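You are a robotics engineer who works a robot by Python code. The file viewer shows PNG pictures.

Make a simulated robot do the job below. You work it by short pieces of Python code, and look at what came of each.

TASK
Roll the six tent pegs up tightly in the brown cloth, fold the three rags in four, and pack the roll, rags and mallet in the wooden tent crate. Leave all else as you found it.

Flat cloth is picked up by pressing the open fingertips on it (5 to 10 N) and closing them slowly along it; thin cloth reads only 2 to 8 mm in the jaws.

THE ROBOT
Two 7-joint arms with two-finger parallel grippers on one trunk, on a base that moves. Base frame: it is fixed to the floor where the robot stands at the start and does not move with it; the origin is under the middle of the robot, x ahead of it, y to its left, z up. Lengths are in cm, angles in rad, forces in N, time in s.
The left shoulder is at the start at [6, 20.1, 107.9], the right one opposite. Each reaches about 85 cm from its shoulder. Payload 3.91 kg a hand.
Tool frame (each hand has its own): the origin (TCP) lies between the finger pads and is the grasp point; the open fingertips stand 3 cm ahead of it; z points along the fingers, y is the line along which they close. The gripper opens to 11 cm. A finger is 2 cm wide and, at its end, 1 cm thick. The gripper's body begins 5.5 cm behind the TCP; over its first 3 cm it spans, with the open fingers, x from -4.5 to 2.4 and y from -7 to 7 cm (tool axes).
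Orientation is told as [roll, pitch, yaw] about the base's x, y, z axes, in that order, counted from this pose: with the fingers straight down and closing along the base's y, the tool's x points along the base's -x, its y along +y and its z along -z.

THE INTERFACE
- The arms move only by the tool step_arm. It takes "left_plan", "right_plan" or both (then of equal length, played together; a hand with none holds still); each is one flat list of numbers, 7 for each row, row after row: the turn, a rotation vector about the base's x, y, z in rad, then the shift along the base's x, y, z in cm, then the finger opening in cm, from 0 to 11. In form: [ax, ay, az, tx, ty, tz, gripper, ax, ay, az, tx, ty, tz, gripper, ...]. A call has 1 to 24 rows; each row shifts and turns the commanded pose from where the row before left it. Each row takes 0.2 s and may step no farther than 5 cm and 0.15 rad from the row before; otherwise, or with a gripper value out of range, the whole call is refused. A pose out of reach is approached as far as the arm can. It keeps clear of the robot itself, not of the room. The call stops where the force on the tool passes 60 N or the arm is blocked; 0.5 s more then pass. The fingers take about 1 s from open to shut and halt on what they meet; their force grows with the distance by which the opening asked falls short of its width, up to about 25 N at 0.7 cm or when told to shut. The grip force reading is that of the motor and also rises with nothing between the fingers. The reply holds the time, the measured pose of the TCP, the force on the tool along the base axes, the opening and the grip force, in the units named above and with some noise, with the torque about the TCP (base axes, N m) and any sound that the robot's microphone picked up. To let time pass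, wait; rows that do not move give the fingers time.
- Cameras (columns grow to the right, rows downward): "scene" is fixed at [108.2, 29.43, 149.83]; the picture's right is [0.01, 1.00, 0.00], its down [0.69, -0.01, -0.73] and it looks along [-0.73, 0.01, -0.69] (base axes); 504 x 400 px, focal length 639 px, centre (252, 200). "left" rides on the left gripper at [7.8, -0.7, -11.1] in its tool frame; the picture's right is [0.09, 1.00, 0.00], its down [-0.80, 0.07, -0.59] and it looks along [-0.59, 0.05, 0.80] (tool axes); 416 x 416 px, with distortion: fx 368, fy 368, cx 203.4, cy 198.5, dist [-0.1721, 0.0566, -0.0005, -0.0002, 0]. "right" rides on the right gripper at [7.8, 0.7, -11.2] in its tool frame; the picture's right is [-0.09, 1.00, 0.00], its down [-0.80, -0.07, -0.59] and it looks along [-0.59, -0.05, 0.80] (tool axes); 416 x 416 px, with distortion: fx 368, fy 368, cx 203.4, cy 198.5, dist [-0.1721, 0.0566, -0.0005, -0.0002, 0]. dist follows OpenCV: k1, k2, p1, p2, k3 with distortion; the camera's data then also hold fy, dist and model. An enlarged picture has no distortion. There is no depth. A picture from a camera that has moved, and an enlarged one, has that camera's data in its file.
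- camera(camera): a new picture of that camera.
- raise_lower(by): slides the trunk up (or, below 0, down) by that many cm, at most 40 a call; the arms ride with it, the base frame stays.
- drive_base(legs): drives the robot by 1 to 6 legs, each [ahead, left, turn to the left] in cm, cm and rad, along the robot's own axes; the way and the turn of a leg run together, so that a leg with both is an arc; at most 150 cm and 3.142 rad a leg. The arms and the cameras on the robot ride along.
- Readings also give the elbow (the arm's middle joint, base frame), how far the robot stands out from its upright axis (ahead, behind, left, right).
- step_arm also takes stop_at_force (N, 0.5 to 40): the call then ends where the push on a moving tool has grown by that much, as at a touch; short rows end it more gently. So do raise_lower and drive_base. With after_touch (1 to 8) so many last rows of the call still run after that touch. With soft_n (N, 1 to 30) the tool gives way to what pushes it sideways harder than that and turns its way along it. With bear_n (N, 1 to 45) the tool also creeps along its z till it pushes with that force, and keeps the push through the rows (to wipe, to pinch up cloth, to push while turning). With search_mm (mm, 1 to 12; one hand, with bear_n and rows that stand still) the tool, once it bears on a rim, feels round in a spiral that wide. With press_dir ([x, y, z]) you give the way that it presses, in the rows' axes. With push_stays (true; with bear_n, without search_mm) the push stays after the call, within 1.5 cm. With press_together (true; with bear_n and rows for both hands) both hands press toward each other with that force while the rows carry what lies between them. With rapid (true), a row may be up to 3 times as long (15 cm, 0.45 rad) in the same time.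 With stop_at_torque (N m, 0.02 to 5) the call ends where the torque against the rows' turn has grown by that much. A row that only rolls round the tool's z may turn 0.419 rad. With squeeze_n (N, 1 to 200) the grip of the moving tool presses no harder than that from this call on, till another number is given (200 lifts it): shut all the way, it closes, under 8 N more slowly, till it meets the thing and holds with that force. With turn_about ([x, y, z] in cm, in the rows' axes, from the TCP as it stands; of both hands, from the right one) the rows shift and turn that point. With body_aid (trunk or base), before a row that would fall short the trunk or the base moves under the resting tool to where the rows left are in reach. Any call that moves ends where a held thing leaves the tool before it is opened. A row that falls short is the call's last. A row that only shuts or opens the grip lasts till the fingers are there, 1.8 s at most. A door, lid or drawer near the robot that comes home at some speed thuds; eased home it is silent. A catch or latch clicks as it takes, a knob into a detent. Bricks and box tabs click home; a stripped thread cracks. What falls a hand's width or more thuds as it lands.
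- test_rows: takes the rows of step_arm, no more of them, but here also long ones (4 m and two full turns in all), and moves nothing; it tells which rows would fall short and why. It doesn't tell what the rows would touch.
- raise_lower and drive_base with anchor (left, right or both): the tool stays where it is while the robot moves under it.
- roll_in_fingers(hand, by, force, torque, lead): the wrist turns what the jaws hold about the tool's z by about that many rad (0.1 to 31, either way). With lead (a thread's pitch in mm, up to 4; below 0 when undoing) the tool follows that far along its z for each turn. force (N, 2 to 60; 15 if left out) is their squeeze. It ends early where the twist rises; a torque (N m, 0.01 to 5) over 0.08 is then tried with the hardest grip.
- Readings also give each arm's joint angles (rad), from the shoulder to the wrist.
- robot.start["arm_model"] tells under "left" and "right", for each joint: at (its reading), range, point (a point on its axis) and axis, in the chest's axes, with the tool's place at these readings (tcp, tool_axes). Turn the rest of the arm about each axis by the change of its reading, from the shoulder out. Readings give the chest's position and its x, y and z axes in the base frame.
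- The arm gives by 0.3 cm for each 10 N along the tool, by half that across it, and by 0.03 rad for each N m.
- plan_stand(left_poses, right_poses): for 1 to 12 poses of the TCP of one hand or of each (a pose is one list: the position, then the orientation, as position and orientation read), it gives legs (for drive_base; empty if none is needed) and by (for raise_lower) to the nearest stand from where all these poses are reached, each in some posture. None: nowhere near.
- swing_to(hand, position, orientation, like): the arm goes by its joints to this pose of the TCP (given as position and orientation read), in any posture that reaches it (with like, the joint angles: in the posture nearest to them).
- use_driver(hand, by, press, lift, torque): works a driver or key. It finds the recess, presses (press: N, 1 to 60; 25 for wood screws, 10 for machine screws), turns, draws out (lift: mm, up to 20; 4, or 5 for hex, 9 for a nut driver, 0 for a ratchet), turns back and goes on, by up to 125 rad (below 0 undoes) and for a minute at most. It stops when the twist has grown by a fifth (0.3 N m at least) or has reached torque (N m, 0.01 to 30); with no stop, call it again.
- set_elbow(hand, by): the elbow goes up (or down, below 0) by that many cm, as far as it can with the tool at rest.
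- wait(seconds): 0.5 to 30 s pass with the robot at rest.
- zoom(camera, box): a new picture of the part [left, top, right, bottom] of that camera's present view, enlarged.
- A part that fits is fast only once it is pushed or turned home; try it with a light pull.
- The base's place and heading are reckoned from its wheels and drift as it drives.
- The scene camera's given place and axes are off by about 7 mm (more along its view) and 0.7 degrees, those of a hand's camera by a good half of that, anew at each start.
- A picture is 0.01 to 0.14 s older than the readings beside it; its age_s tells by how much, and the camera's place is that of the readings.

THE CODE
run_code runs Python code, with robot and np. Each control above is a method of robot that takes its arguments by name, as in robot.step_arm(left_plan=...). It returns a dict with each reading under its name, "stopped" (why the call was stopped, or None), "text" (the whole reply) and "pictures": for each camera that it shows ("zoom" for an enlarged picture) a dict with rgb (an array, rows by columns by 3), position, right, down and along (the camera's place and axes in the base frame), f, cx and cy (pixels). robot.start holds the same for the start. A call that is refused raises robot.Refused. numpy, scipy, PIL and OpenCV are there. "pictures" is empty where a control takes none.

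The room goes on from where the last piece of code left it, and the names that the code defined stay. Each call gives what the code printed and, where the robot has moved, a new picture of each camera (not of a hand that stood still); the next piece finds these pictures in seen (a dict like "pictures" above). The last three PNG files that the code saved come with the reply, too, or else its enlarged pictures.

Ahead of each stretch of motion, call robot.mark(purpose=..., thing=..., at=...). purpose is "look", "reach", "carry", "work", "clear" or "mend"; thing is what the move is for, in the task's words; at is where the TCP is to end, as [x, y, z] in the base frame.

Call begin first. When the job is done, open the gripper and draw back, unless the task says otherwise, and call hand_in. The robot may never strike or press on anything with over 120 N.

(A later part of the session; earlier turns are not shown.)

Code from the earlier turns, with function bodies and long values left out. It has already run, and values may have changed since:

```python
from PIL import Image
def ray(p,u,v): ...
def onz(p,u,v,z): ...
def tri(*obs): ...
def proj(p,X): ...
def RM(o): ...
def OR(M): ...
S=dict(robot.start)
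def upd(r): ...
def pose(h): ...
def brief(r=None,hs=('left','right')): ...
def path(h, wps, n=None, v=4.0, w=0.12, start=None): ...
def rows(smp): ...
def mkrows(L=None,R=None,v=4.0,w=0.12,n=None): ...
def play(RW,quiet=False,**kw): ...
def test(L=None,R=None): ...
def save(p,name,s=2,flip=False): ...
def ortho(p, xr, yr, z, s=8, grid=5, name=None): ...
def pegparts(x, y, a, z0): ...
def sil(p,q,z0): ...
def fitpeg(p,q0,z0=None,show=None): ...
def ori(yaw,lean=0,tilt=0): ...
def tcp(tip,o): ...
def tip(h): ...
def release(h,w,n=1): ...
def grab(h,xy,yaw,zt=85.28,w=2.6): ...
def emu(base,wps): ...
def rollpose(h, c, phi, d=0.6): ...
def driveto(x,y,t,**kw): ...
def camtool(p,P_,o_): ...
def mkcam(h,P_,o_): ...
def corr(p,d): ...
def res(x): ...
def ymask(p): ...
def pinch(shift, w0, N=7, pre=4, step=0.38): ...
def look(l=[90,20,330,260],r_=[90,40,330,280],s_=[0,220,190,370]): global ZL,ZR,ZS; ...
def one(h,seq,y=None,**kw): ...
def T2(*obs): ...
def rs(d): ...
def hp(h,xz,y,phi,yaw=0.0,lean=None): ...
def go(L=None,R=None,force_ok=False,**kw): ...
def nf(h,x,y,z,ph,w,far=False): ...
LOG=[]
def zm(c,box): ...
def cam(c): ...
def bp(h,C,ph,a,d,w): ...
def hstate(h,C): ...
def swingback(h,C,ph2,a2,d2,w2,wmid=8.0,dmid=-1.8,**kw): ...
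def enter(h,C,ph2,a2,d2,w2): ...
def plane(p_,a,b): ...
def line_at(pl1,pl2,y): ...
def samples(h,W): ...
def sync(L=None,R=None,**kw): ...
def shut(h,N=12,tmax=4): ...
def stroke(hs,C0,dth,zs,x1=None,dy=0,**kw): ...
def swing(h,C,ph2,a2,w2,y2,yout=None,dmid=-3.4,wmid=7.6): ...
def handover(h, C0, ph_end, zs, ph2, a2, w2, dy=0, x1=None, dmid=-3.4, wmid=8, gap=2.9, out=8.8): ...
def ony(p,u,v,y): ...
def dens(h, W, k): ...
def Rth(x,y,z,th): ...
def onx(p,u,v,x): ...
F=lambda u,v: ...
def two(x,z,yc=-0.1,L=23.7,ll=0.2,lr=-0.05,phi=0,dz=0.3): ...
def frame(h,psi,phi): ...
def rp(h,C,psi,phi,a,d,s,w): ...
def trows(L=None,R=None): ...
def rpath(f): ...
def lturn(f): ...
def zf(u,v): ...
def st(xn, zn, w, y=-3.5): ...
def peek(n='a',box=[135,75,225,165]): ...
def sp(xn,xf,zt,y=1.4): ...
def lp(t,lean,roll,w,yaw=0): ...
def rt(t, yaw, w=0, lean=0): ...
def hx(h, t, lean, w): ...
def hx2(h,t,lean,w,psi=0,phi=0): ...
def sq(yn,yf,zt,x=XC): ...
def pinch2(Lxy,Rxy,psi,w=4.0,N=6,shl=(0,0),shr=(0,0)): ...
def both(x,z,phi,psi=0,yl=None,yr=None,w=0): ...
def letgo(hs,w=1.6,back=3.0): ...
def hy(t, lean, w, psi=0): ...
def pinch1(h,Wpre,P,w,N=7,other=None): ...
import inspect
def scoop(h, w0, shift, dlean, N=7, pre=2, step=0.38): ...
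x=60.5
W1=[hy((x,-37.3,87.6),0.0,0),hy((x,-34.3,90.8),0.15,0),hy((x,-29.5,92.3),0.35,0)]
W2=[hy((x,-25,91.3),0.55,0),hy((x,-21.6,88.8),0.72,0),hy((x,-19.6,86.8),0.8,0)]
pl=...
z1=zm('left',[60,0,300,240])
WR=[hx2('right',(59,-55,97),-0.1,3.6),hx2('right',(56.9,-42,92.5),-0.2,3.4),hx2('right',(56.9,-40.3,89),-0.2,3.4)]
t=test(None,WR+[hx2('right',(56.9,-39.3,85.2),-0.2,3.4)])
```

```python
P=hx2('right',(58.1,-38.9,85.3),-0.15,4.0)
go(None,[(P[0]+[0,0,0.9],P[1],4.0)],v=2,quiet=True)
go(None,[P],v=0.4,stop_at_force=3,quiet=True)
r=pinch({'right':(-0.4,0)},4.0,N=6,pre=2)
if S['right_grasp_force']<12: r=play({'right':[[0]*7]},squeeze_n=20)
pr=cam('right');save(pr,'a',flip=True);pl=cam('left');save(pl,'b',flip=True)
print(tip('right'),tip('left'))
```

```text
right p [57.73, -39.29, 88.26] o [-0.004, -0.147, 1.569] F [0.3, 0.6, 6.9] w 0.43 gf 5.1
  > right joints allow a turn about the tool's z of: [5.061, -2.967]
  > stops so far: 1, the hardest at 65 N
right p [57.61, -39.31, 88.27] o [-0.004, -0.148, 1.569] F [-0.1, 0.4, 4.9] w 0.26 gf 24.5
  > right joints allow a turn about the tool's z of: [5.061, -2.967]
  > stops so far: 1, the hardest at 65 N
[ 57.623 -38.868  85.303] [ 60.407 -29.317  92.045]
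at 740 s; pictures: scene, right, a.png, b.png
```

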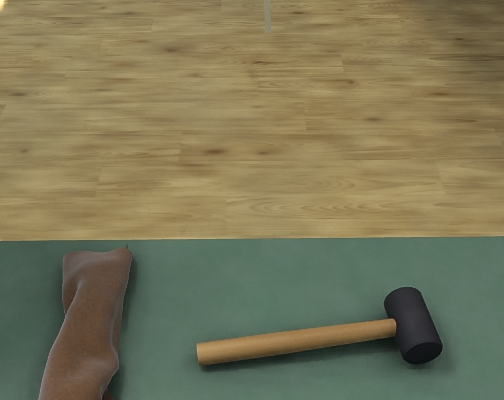

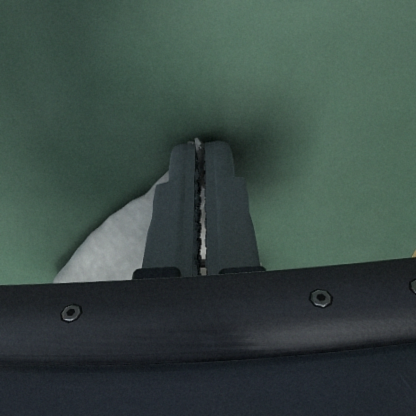

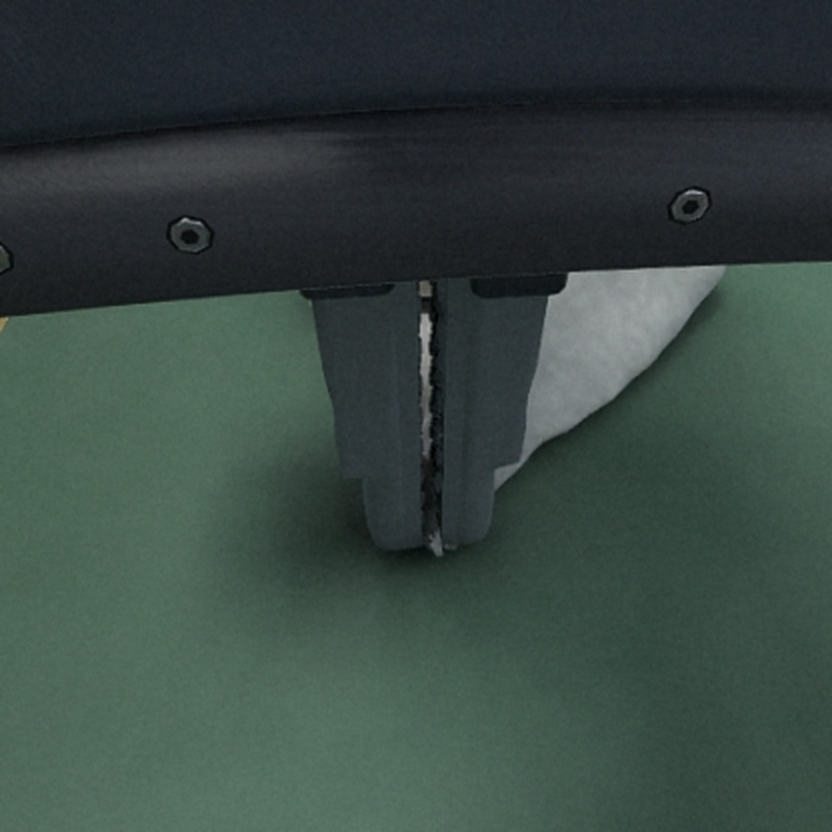

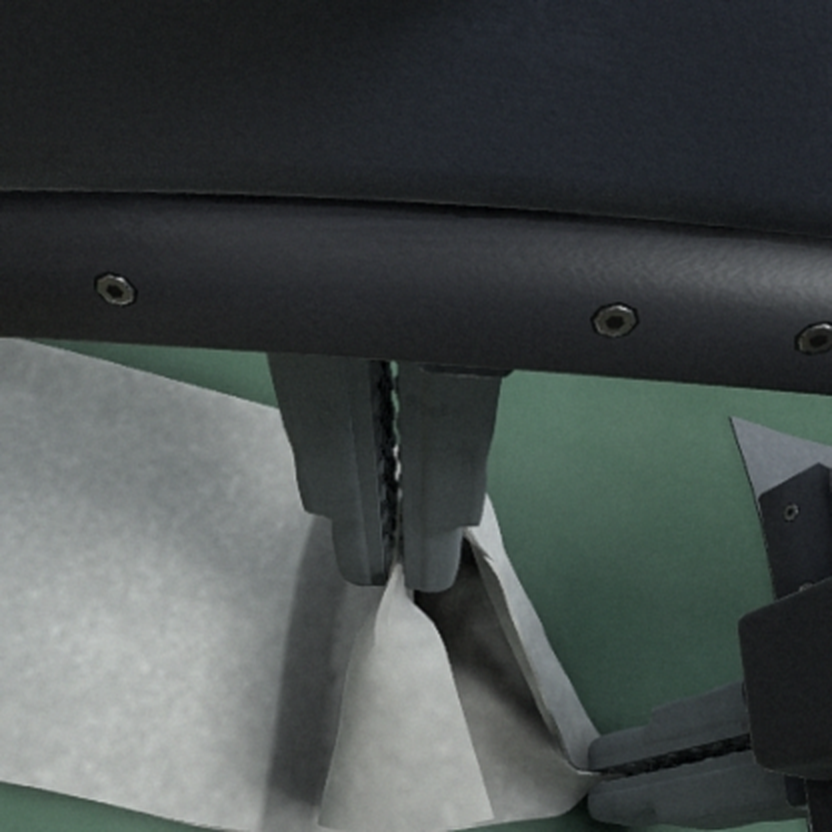

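```python
WL=[hy((60.5,-25,91.3),0.55,0),hy((60.5,-21.4,88.8),0.72,0),hy((60.5,-18.9,86.8),0.8,0)]
WR=[hx2('right',(57.3,-37.5,88.3),-0.15,0),hx2('right',(57,-33.2,91.8),-0.1,0),hx2('right',(56.8,-28,93),0.0,0)]
t=test(WL,WR)
if 'every row is in reach' in t['text']:
    robot.mark(purpose='work',thing='white rag (second fold)',at=[float(a) for a in WL[-1][0]])
    r=go(WL,WR,v=1.7)
    pr=cam('right');save(pr,'a',flip=True);pl=cam('left');save(pl,'b',flip=True)
```

```text
every row is in reach
left p [60.5, -16.77, 88.9] o [-0.794, -0.002, 0.002] F [-0.1, -0.2, -2.0] w 0.23 gf 25.2
right p [56.82, -27.97, 95.76] o [0.003, -0.003, 1.567] F [0.1, 0.0, 0.2] w 0.26 gf 23.6
  > left joints allow a turn about the tool's z of: [3.316, -4.363]
  > right joints allow a turn about the tool's z of: [4.363, -3.142]
  > stops so far: 1, the hardest at 65 N
at 743 s; pictures: scene, right, left, a.png, b.png
```

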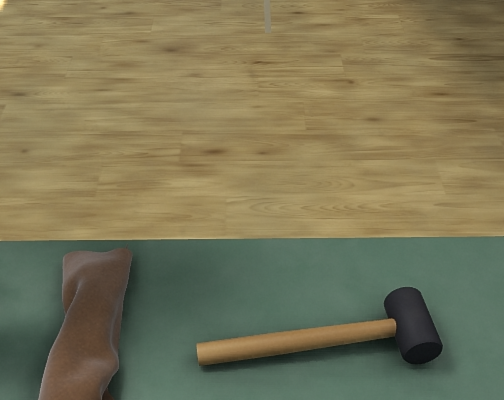

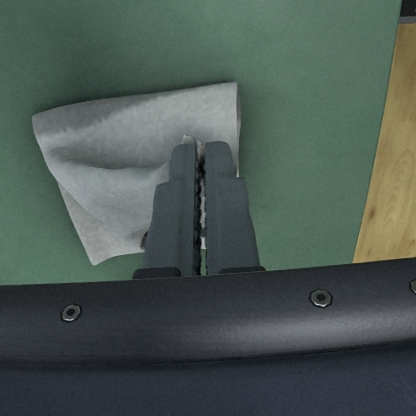

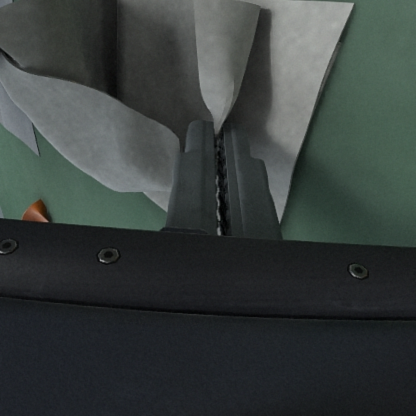

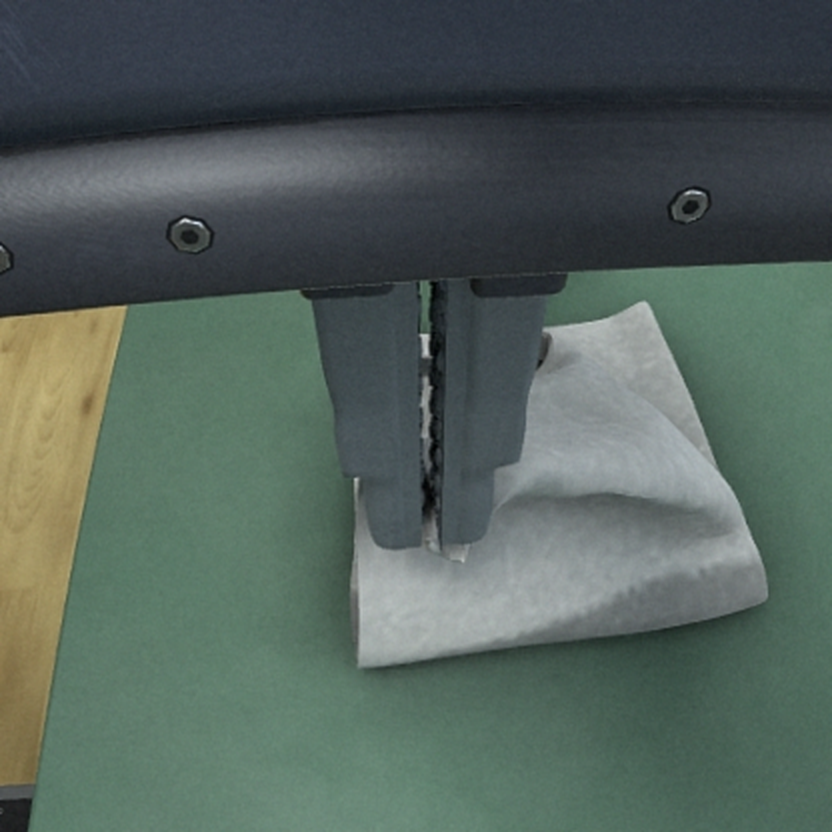

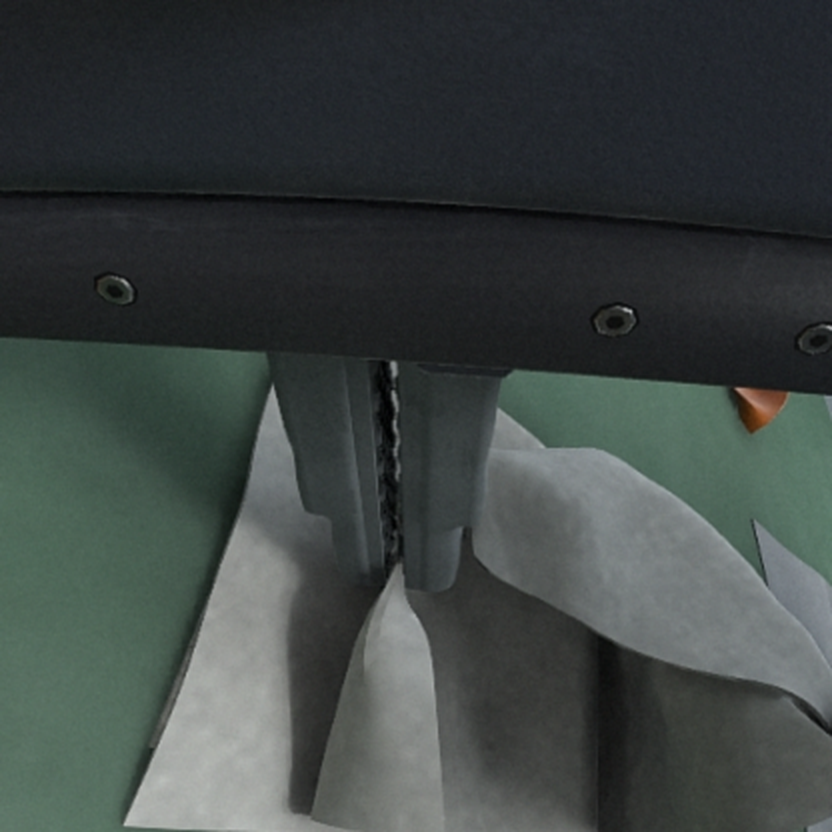

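```python
robot.mark(purpose='clear',thing='white rag',at=[60.5,-8,97])
letgo(('left',),w=2.2,back=3.5)
r=go([hy((60.5,-11,92),0.7,3.0)],v=3)
pl=cam('left');save(pl,'b',flip=True);pr=cam('right');save(pr,'a',flip=True)
ortho(pl,(50,72),(-34,-10),85.4,s=30,grid=2,name='c')
```

```text
left p [60.55, -9.05, 94.25] o [-0.703, 0.007, 0.002] F [-0.3, 0.1, -1.9] w 3.02 gf 0.1
  > left joints allow a turn about the tool's z of: [3.316, -4.363]
  > stops so far: 1, the hardest at 65 N
at 745 s; pictures: scene, left, b.png, a.png, c.png
```

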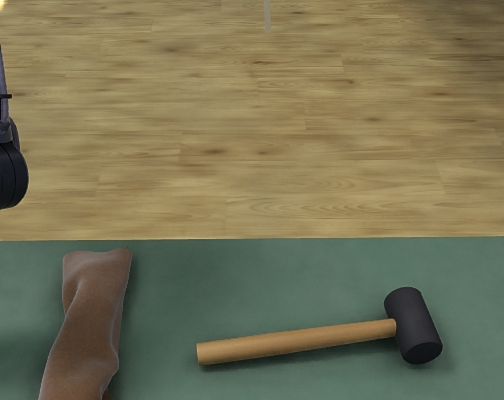

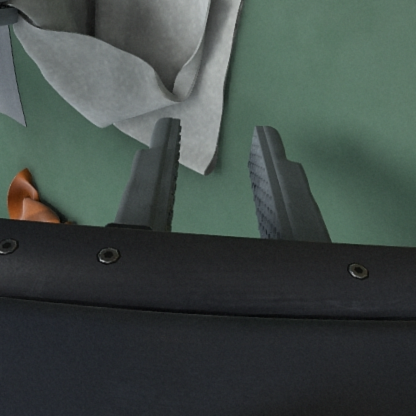

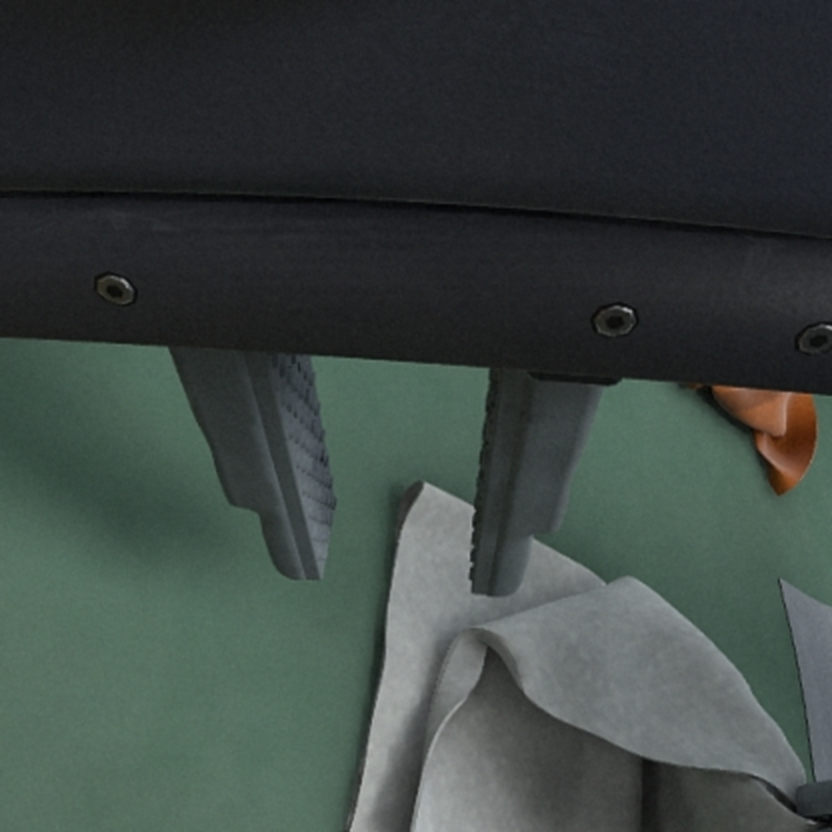

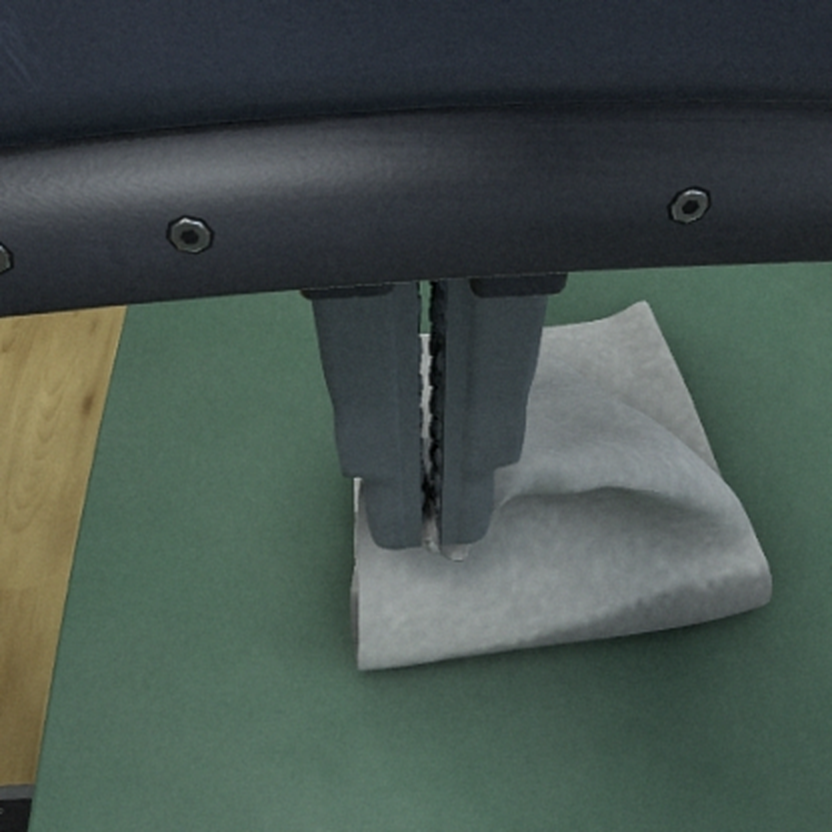

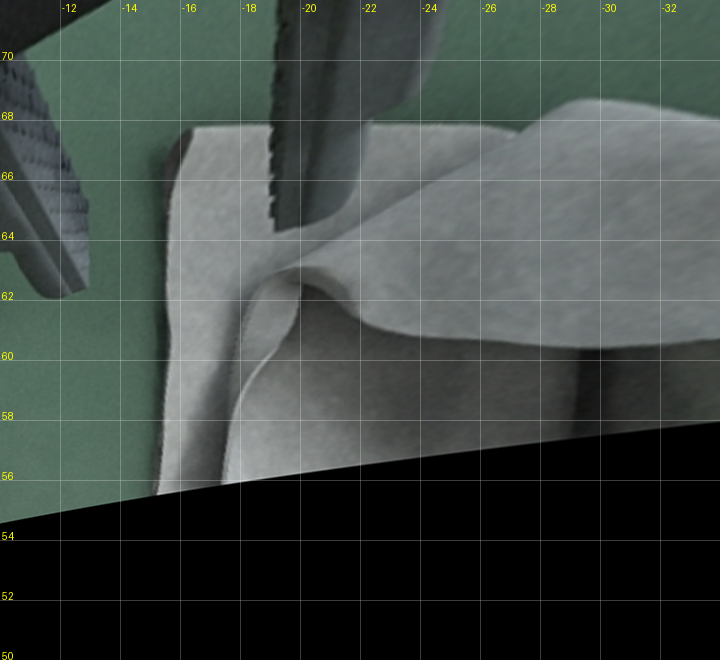

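```python
WR=[hx2('right',(57,-24,92),0.2,0),hx2('right',(57.2,-20,89.5),0.45,0),hx2('right',(57.3,-17.2,87.2),0.65,0)]
WL=[hy((62,-5,97),0.7,3.0),hy((64,2,102),0.7,3.0)]
t=test(WL,WR)
if 'every row is in reach' in t['text']:
    robot.mark(purpose='work',thing='white rag (second fold)',at=[float(a) for a in WR[-1][0]])
    r=go(WL,WR,v=2.2,n=11)
    pr=cam('right');save(pr,'a',flip=True);pl=cam('left');save(pl,'b',flip=True)
    ortho(pr,(50,72),(-34,-10),85.6,s=30,grid=2,name='c')
```

```text
right hand would fall short: row 5 (row 5: the arm is stretched; short by 1.3 cm and 0.052 rad; no clear posture reaches the last pose from here; it does with the base 7.1 cm ahead and 7.1 to the left; it does with the tool turned by [0.524, 0.0, 0.0] rad about the base axes; with body_aid the robot looks for a place from which the rows are in reach)
at 745 s; pictures: scene
```

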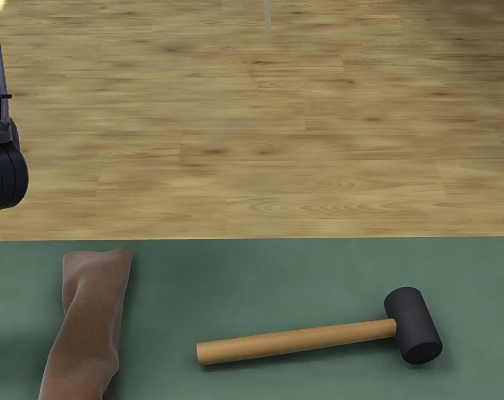

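```python
WR=[hx2('right',(57,-24,92),0.15,0),hx2('right',(57.2,-20,89.5),0.3,0,0,-0.08),hx2('right',(57.3,-17.2,87.0),0.42,0,0,-0.15)]
t=test(WL,WR)
if 'every row is in reach' in t['text']:
    robot.mark(purpose='work',thing='white rag (second fold)',at=[float(a) for a in WR[-1][0]])
    r=go(WL,WR,v=2.2,n=11)
    pr=cam('right');save(pr,'a',flip=True);pl=cam('left');save(pl,'b',flip=True)
    ortho(pr,(50,72),(-34,-10),85.6,s=30,grid=2,name='c')
```

```text
every row is in reach
left p [64.03, 3.93, 104.28] o [-0.703, -0.002, 0.003] F [-0.1, 0.1, -1.9] w 3.02 gf 0.0
right p [56.88, -15.95, 89.66] o [-0.161, 0.419, 1.508] F [0.5, -0.1, -0.2] w 0.26 gf 24.0
  > left joints allow a turn about the tool's z of: [2.967, -4.189]
  > right joints allow a turn about the tool's z of: [3.142, -2.793]
  > stops so far: 1, the hardest at 65 N
at 749 s; pictures: scene, right, left, a.png, b.png, c.png
```

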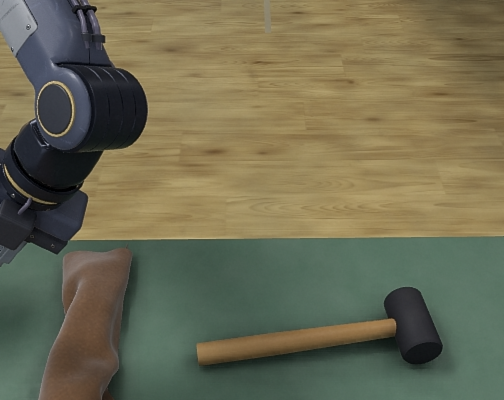

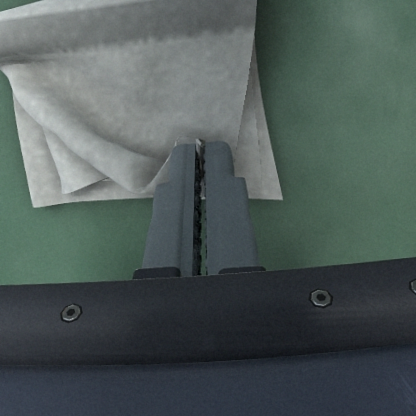

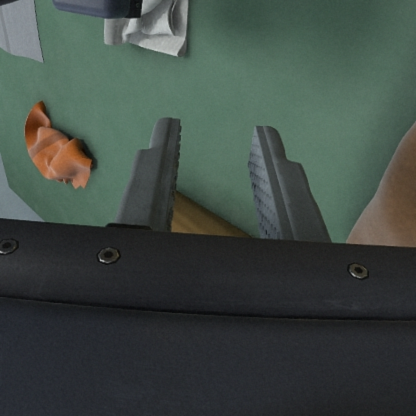

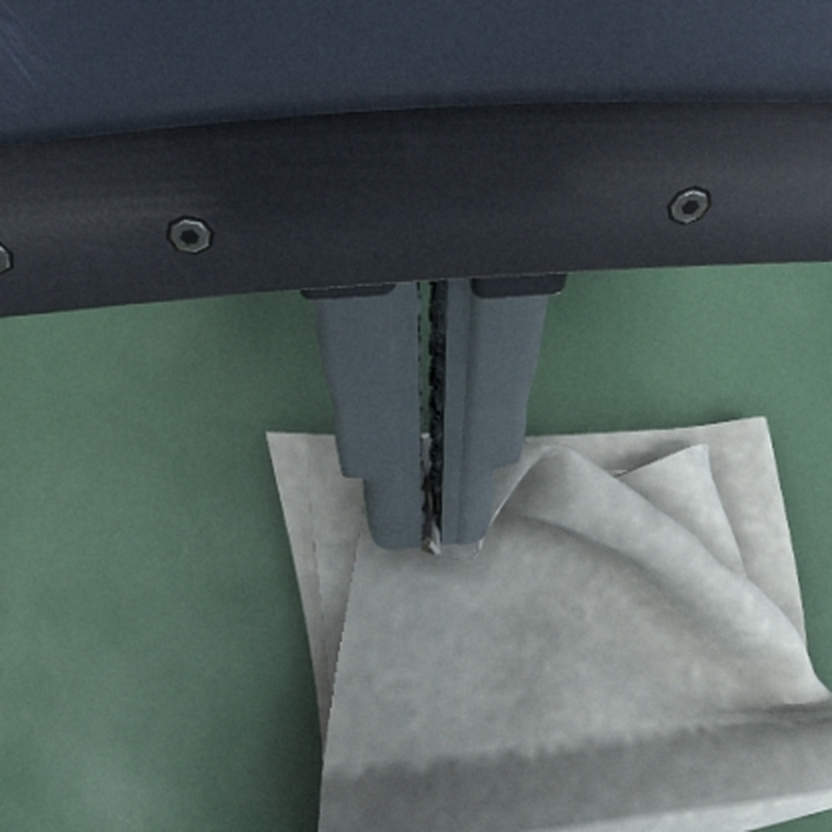

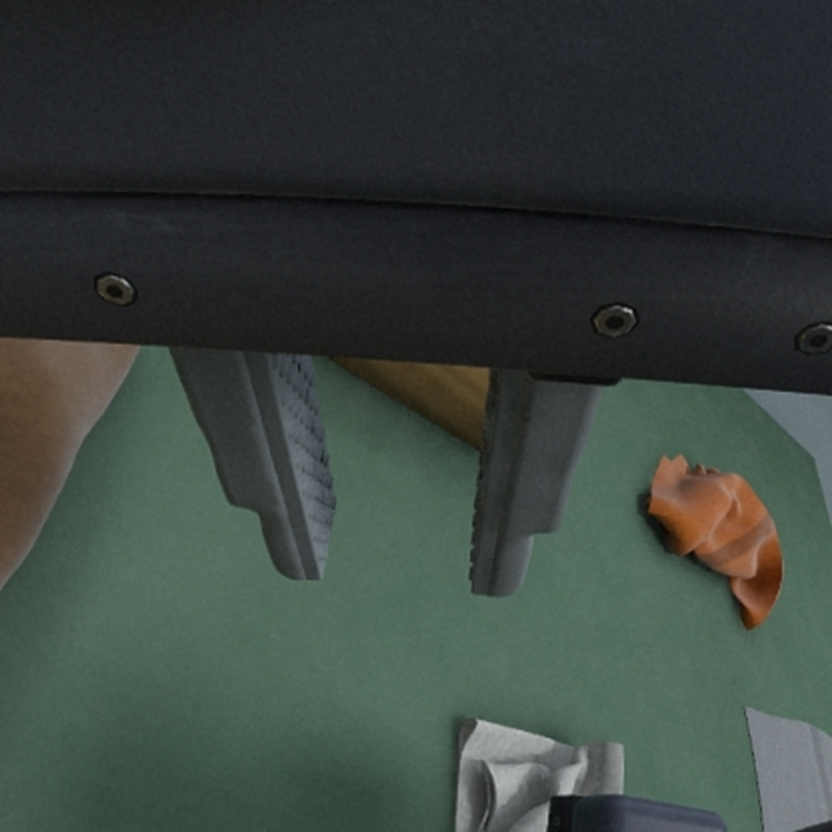

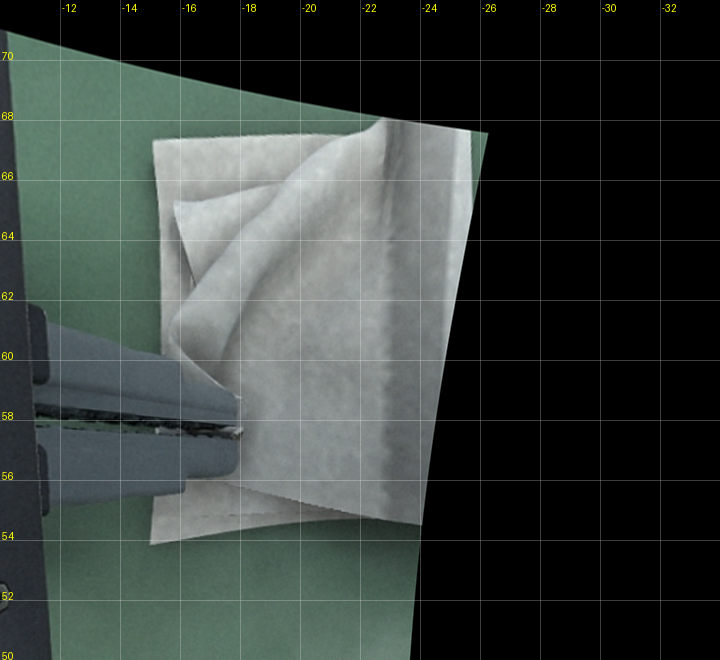

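```python
z1=zm('left',[70,0,220,100]);save(z1,'a',s=2,flip=True)
ortho(z1,(52,74),(-36,-10),85.6,s=30,grid=2,name='b')
print(z1['position'],pr['position'])
```

```text
[ 56.487  10.463 113.656] [ 54.167 -18.98  102.697]
at 749 s; pictures: a.png, b.png
```

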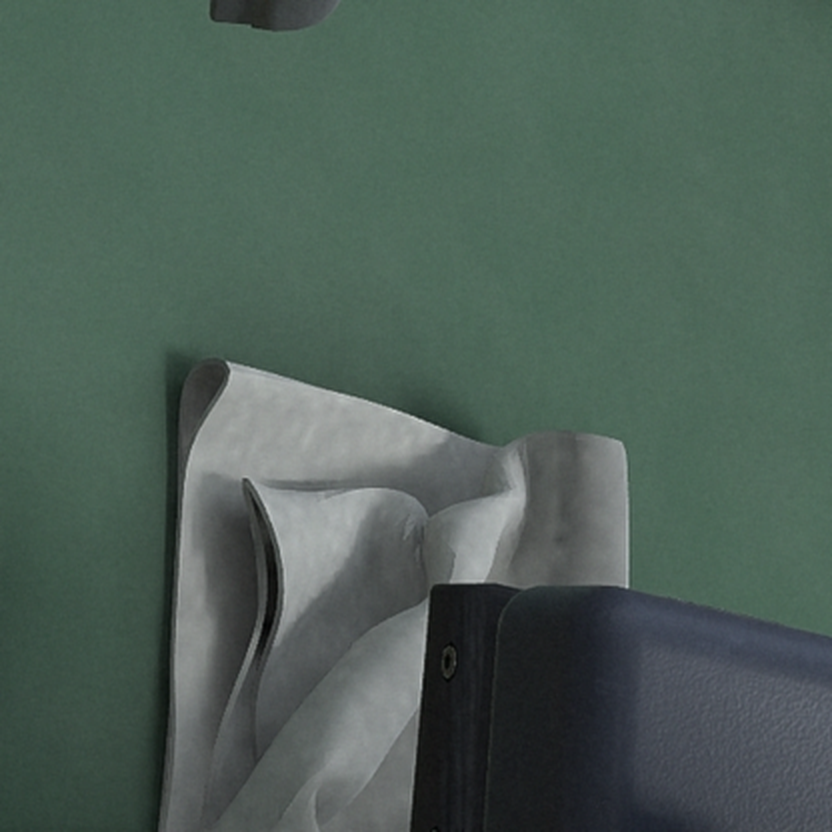

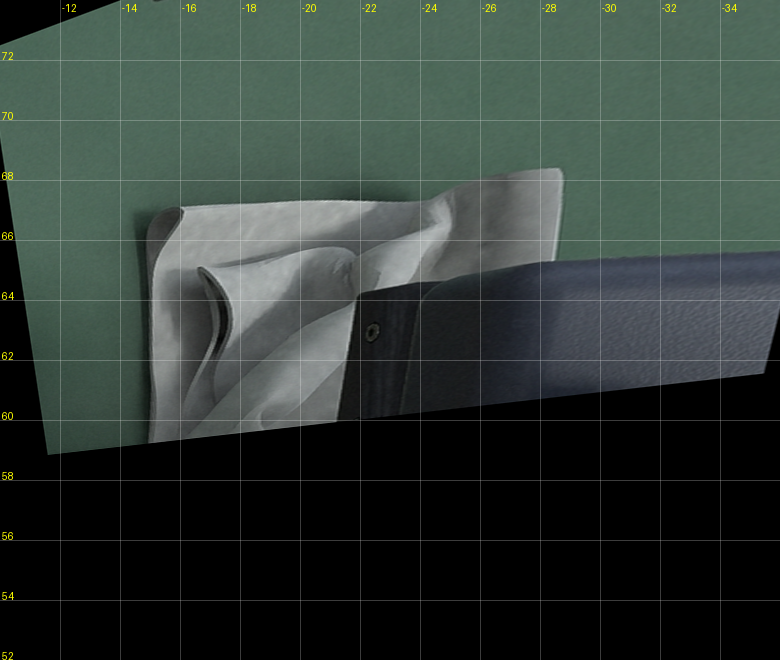

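```python
r=go(None,[hx2('right',(55.8,-17.9,86.6),0.42,0,0,-0.15)],v=0.7,quiet=True)
robot.mark(purpose='clear',thing='white rag',at=[59,-24,99])
letgo(('right',),w=2.6,back=3.0)
r=go(None,[hx2('right',(57,-19,94),0.25,4,0,-0.05),hx2('right',(60.5,-26,97),0,4)],v=3)
pr=cam('right');save(pr,'a',flip=True)
ortho(pr,(50,72),(-34,-10),85.8,s=30,grid=2,name='c')
z1=zm('left',[70,0,220,100]);save(z1,'b',s=2,flip=True)
```

```text
right p [60.48, -26.03, 99.99] o [-0.002, -0.007, 1.564] F [0.0, 0.1, 0.2] w 4.06 gf 0.0
  > right joints allow a turn about the tool's z of: [4.363, -2.967]
  > stops so far: 1, the hardest at 65 N
at 753 s; pictures: scene, right, a.png, c.png, b.png
```

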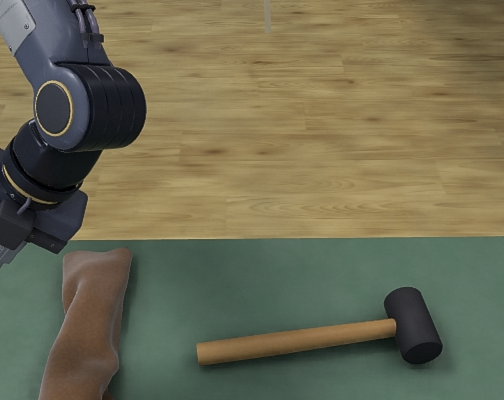

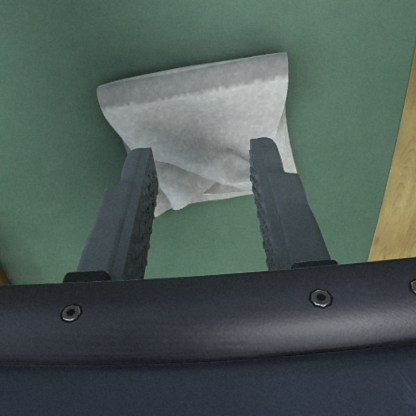

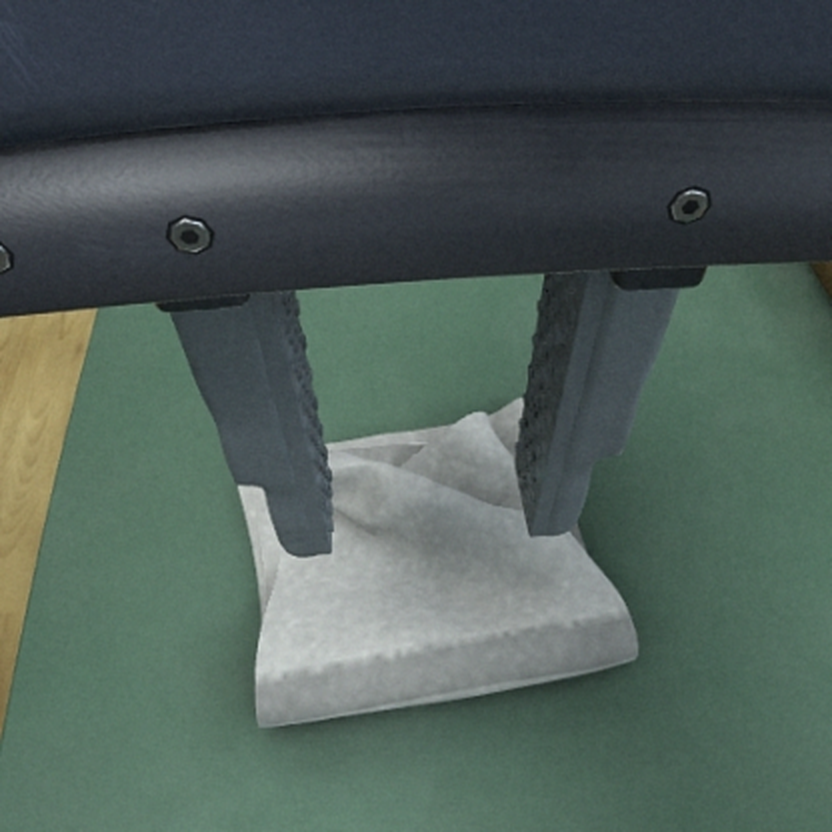

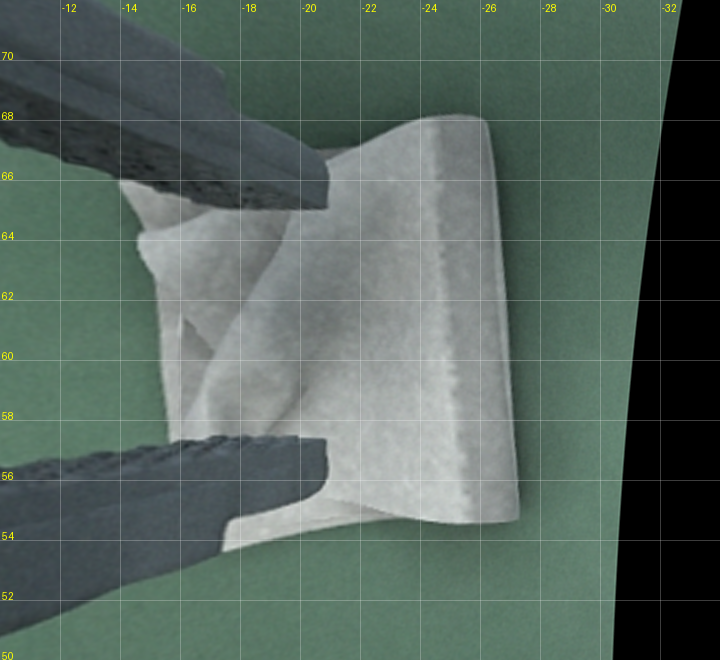

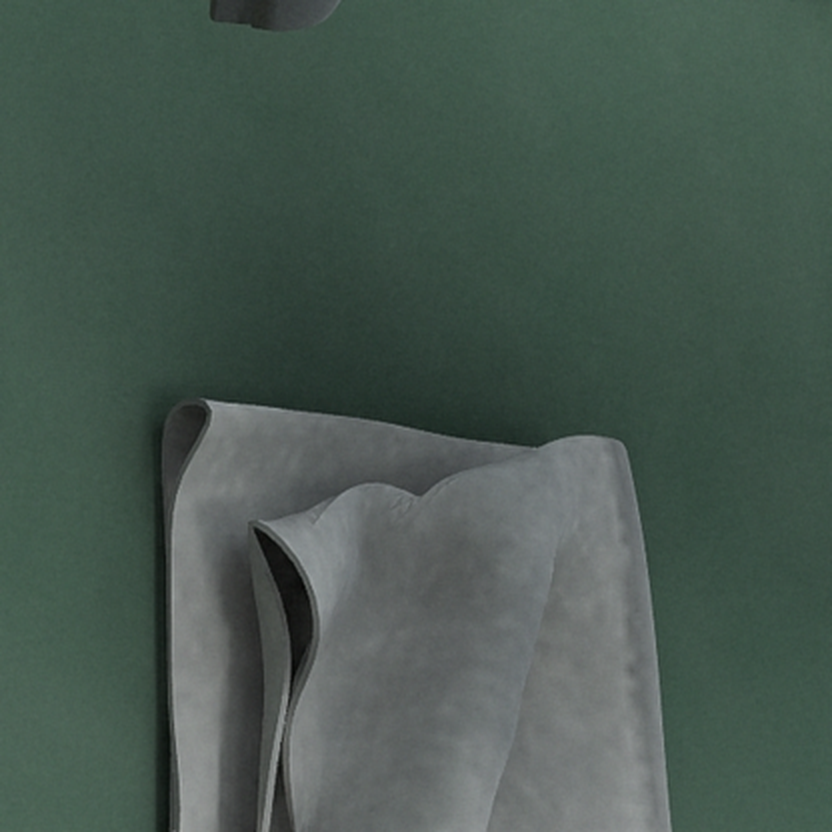

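```python
def sees(p,X):
    uv,d=proj(p,np.array([X],float));return d[0]>0 and 0<uv[0,0]<p['rgb'].shape[1] and 0<uv[0,1]<p['rgb'].shape[0]*0.62
c=[(i,c_,t) for i,(c_,t,p) in enumerate(LOG) if c_!='scene' and sees(p,(62,-80,85))]
print([(i,c_,round(t)) for i,c_,t in c])
sel=c[-9:]
im=Image.new('RGB',(416*3,416*3))
for k,(i,c_,t) in enumerate(sel):
    im.paste(Image.fromarray(LOG[i][2]['rgb']).resize((416,416)),(416*(k%3),416*(k//3)))
im.save('a.png')
```

```text
[(137, 'left', 343), (266, 'left', 558), (272, 'left', 566), (308, 'left', 577), (325, 'left', 591), (328, 'left', 596), (330, 'left', 598), (333, 'left', 603), (336, 'left', 605), (340, 'left', 608), (361, 'left', 645), (385, 'left', 676)]
at 753 s; pictures: a.png
```

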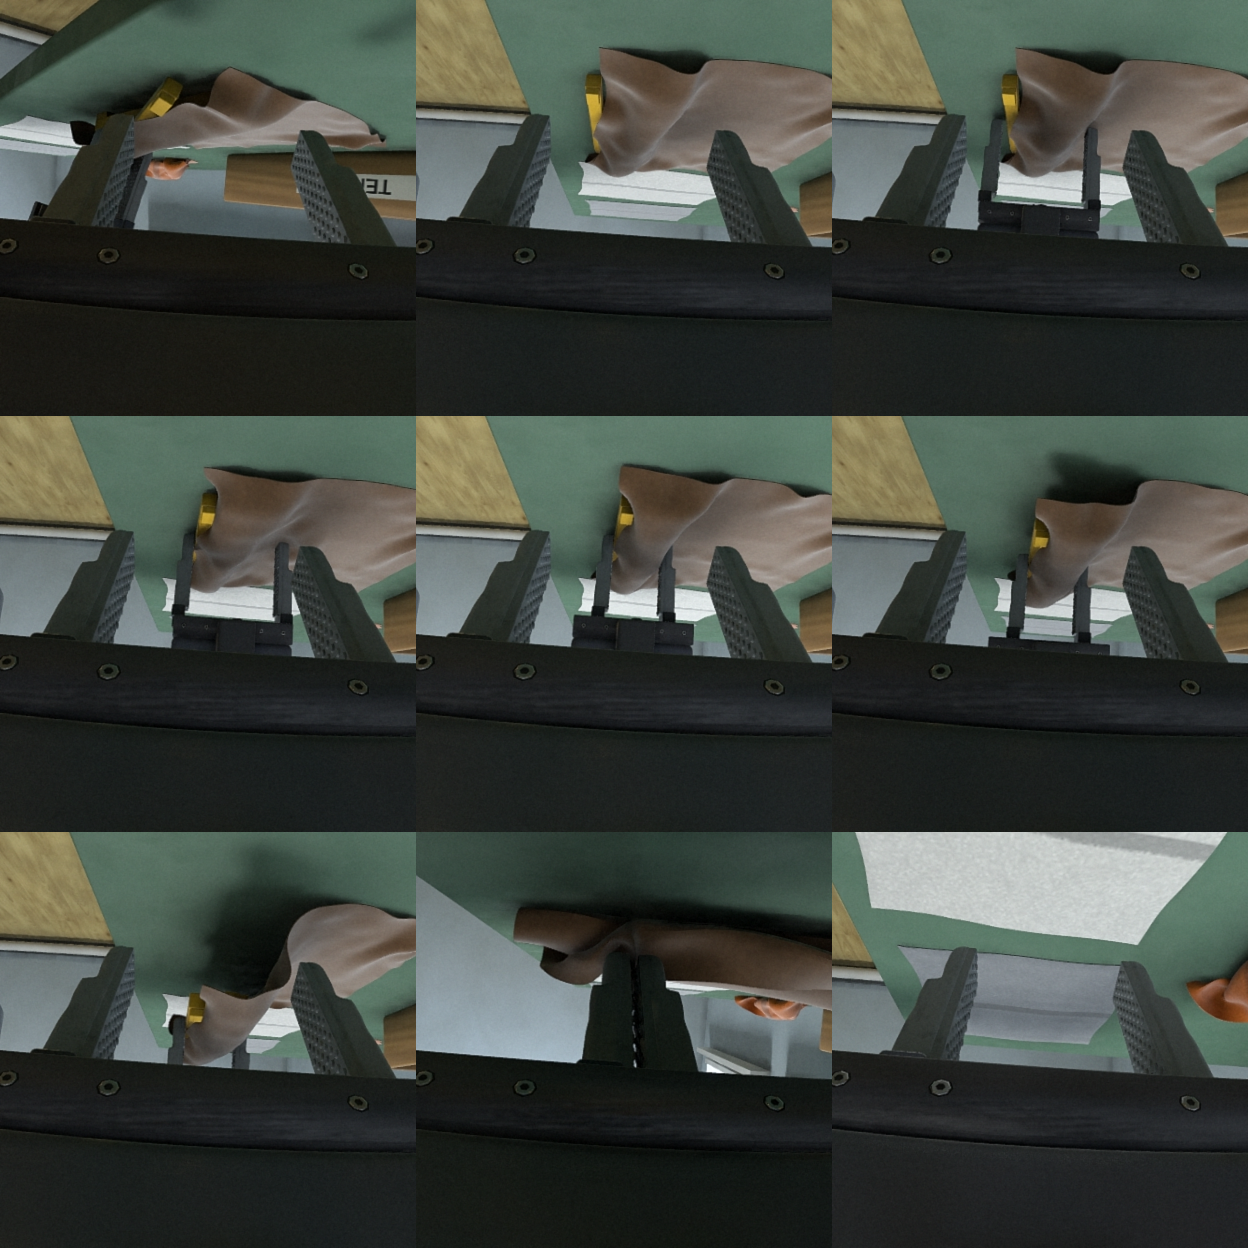

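```python
p=LOG[385][2];save(p,'a',flip=True)
ortho(p,(40,100),(-100,-40),85.05,s=12,grid=5,name='b')
p2=LOG[330][2]
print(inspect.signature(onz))
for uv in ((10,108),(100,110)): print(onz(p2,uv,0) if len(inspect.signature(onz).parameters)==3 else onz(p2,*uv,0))
```

```text
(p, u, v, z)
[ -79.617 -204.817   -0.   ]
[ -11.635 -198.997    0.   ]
at 753 s; pictures: a.png, b.png
```

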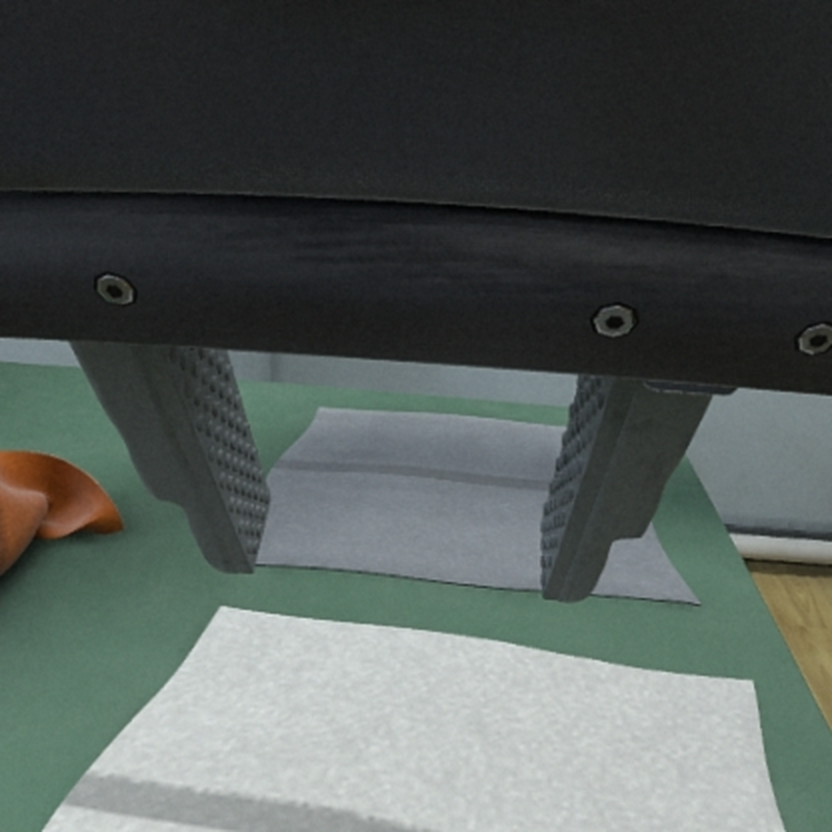

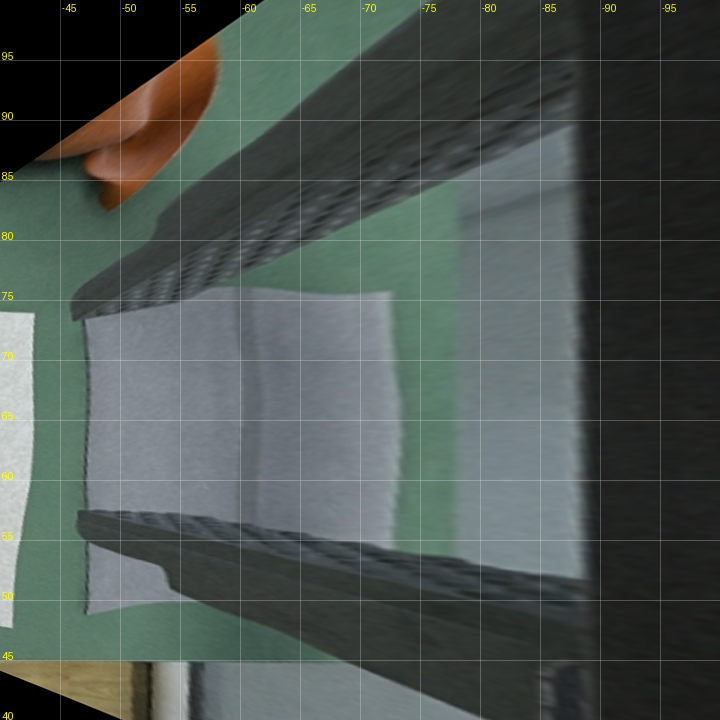

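```python
robot.mark(purpose='reach',thing='grey rag',at=[62.2,-48.4,88.2])
WL=[hy((62.5,-9,99),0.35,4,-0.5),hy((61.5,-20,97.5),0.05,4,-1.0)]
WR=[hx2('right',(61.5,-40,97),0,4),hx2('right',(62,-54,96.5),0,4)]
r=go(WL,WR,v=4,w=0.14,quiet=True)
pl=cam('left');save(pl,'a',flip=True);ortho(pl,(50,72),(-34,-10),86.2,s=30,grid=2,name='b')
WL=[hx2('left',(62,-35,96),0,4,0.03),hx2('left',(62.15,-48.4,92),0,4,0.03)]
WR=[hx2('right',(62.6,-65,95.5),0,4,0.03),hx2('right',(62.9,-72.2,92),0,4,0.03)]
r=go(WL,WR,v=4,w=0.14)
pl2=cam('left');pr2=cam('right')
a=ortho(pl2,(46,80),(-62,-42),85.12,s=20,grid=2);b=ortho(pr2,(46,80),(-80,-60),85.12,s=20,grid=2)
im=Image.new('RGB',(a.size[0]*2,a.size[1]));im.paste(a,(0,0));im.paste(b,(a.size[0],0));im.save('c.png')
```

```text
left p [62.22, -48.43, 94.99] o [0.002, -0.002, -1.539] F [0.4, 0.3, 0.3] w 3.83 gf 0.0
right p [62.91, -72.22, 94.95] o [0.0, -0.002, 1.599] F [0.1, 0.3, 0.0] w 4.06 gf 0.1
  > left joints allow a turn about the tool's z of: [2.967, -4.712]
  > right joints allow a turn about the tool's z of: [5.76, -2.094]
  > stops so far: 1, the hardest at 65 N
at 758 s; pictures: scene, right, left, a.png, b.png, c.png
```

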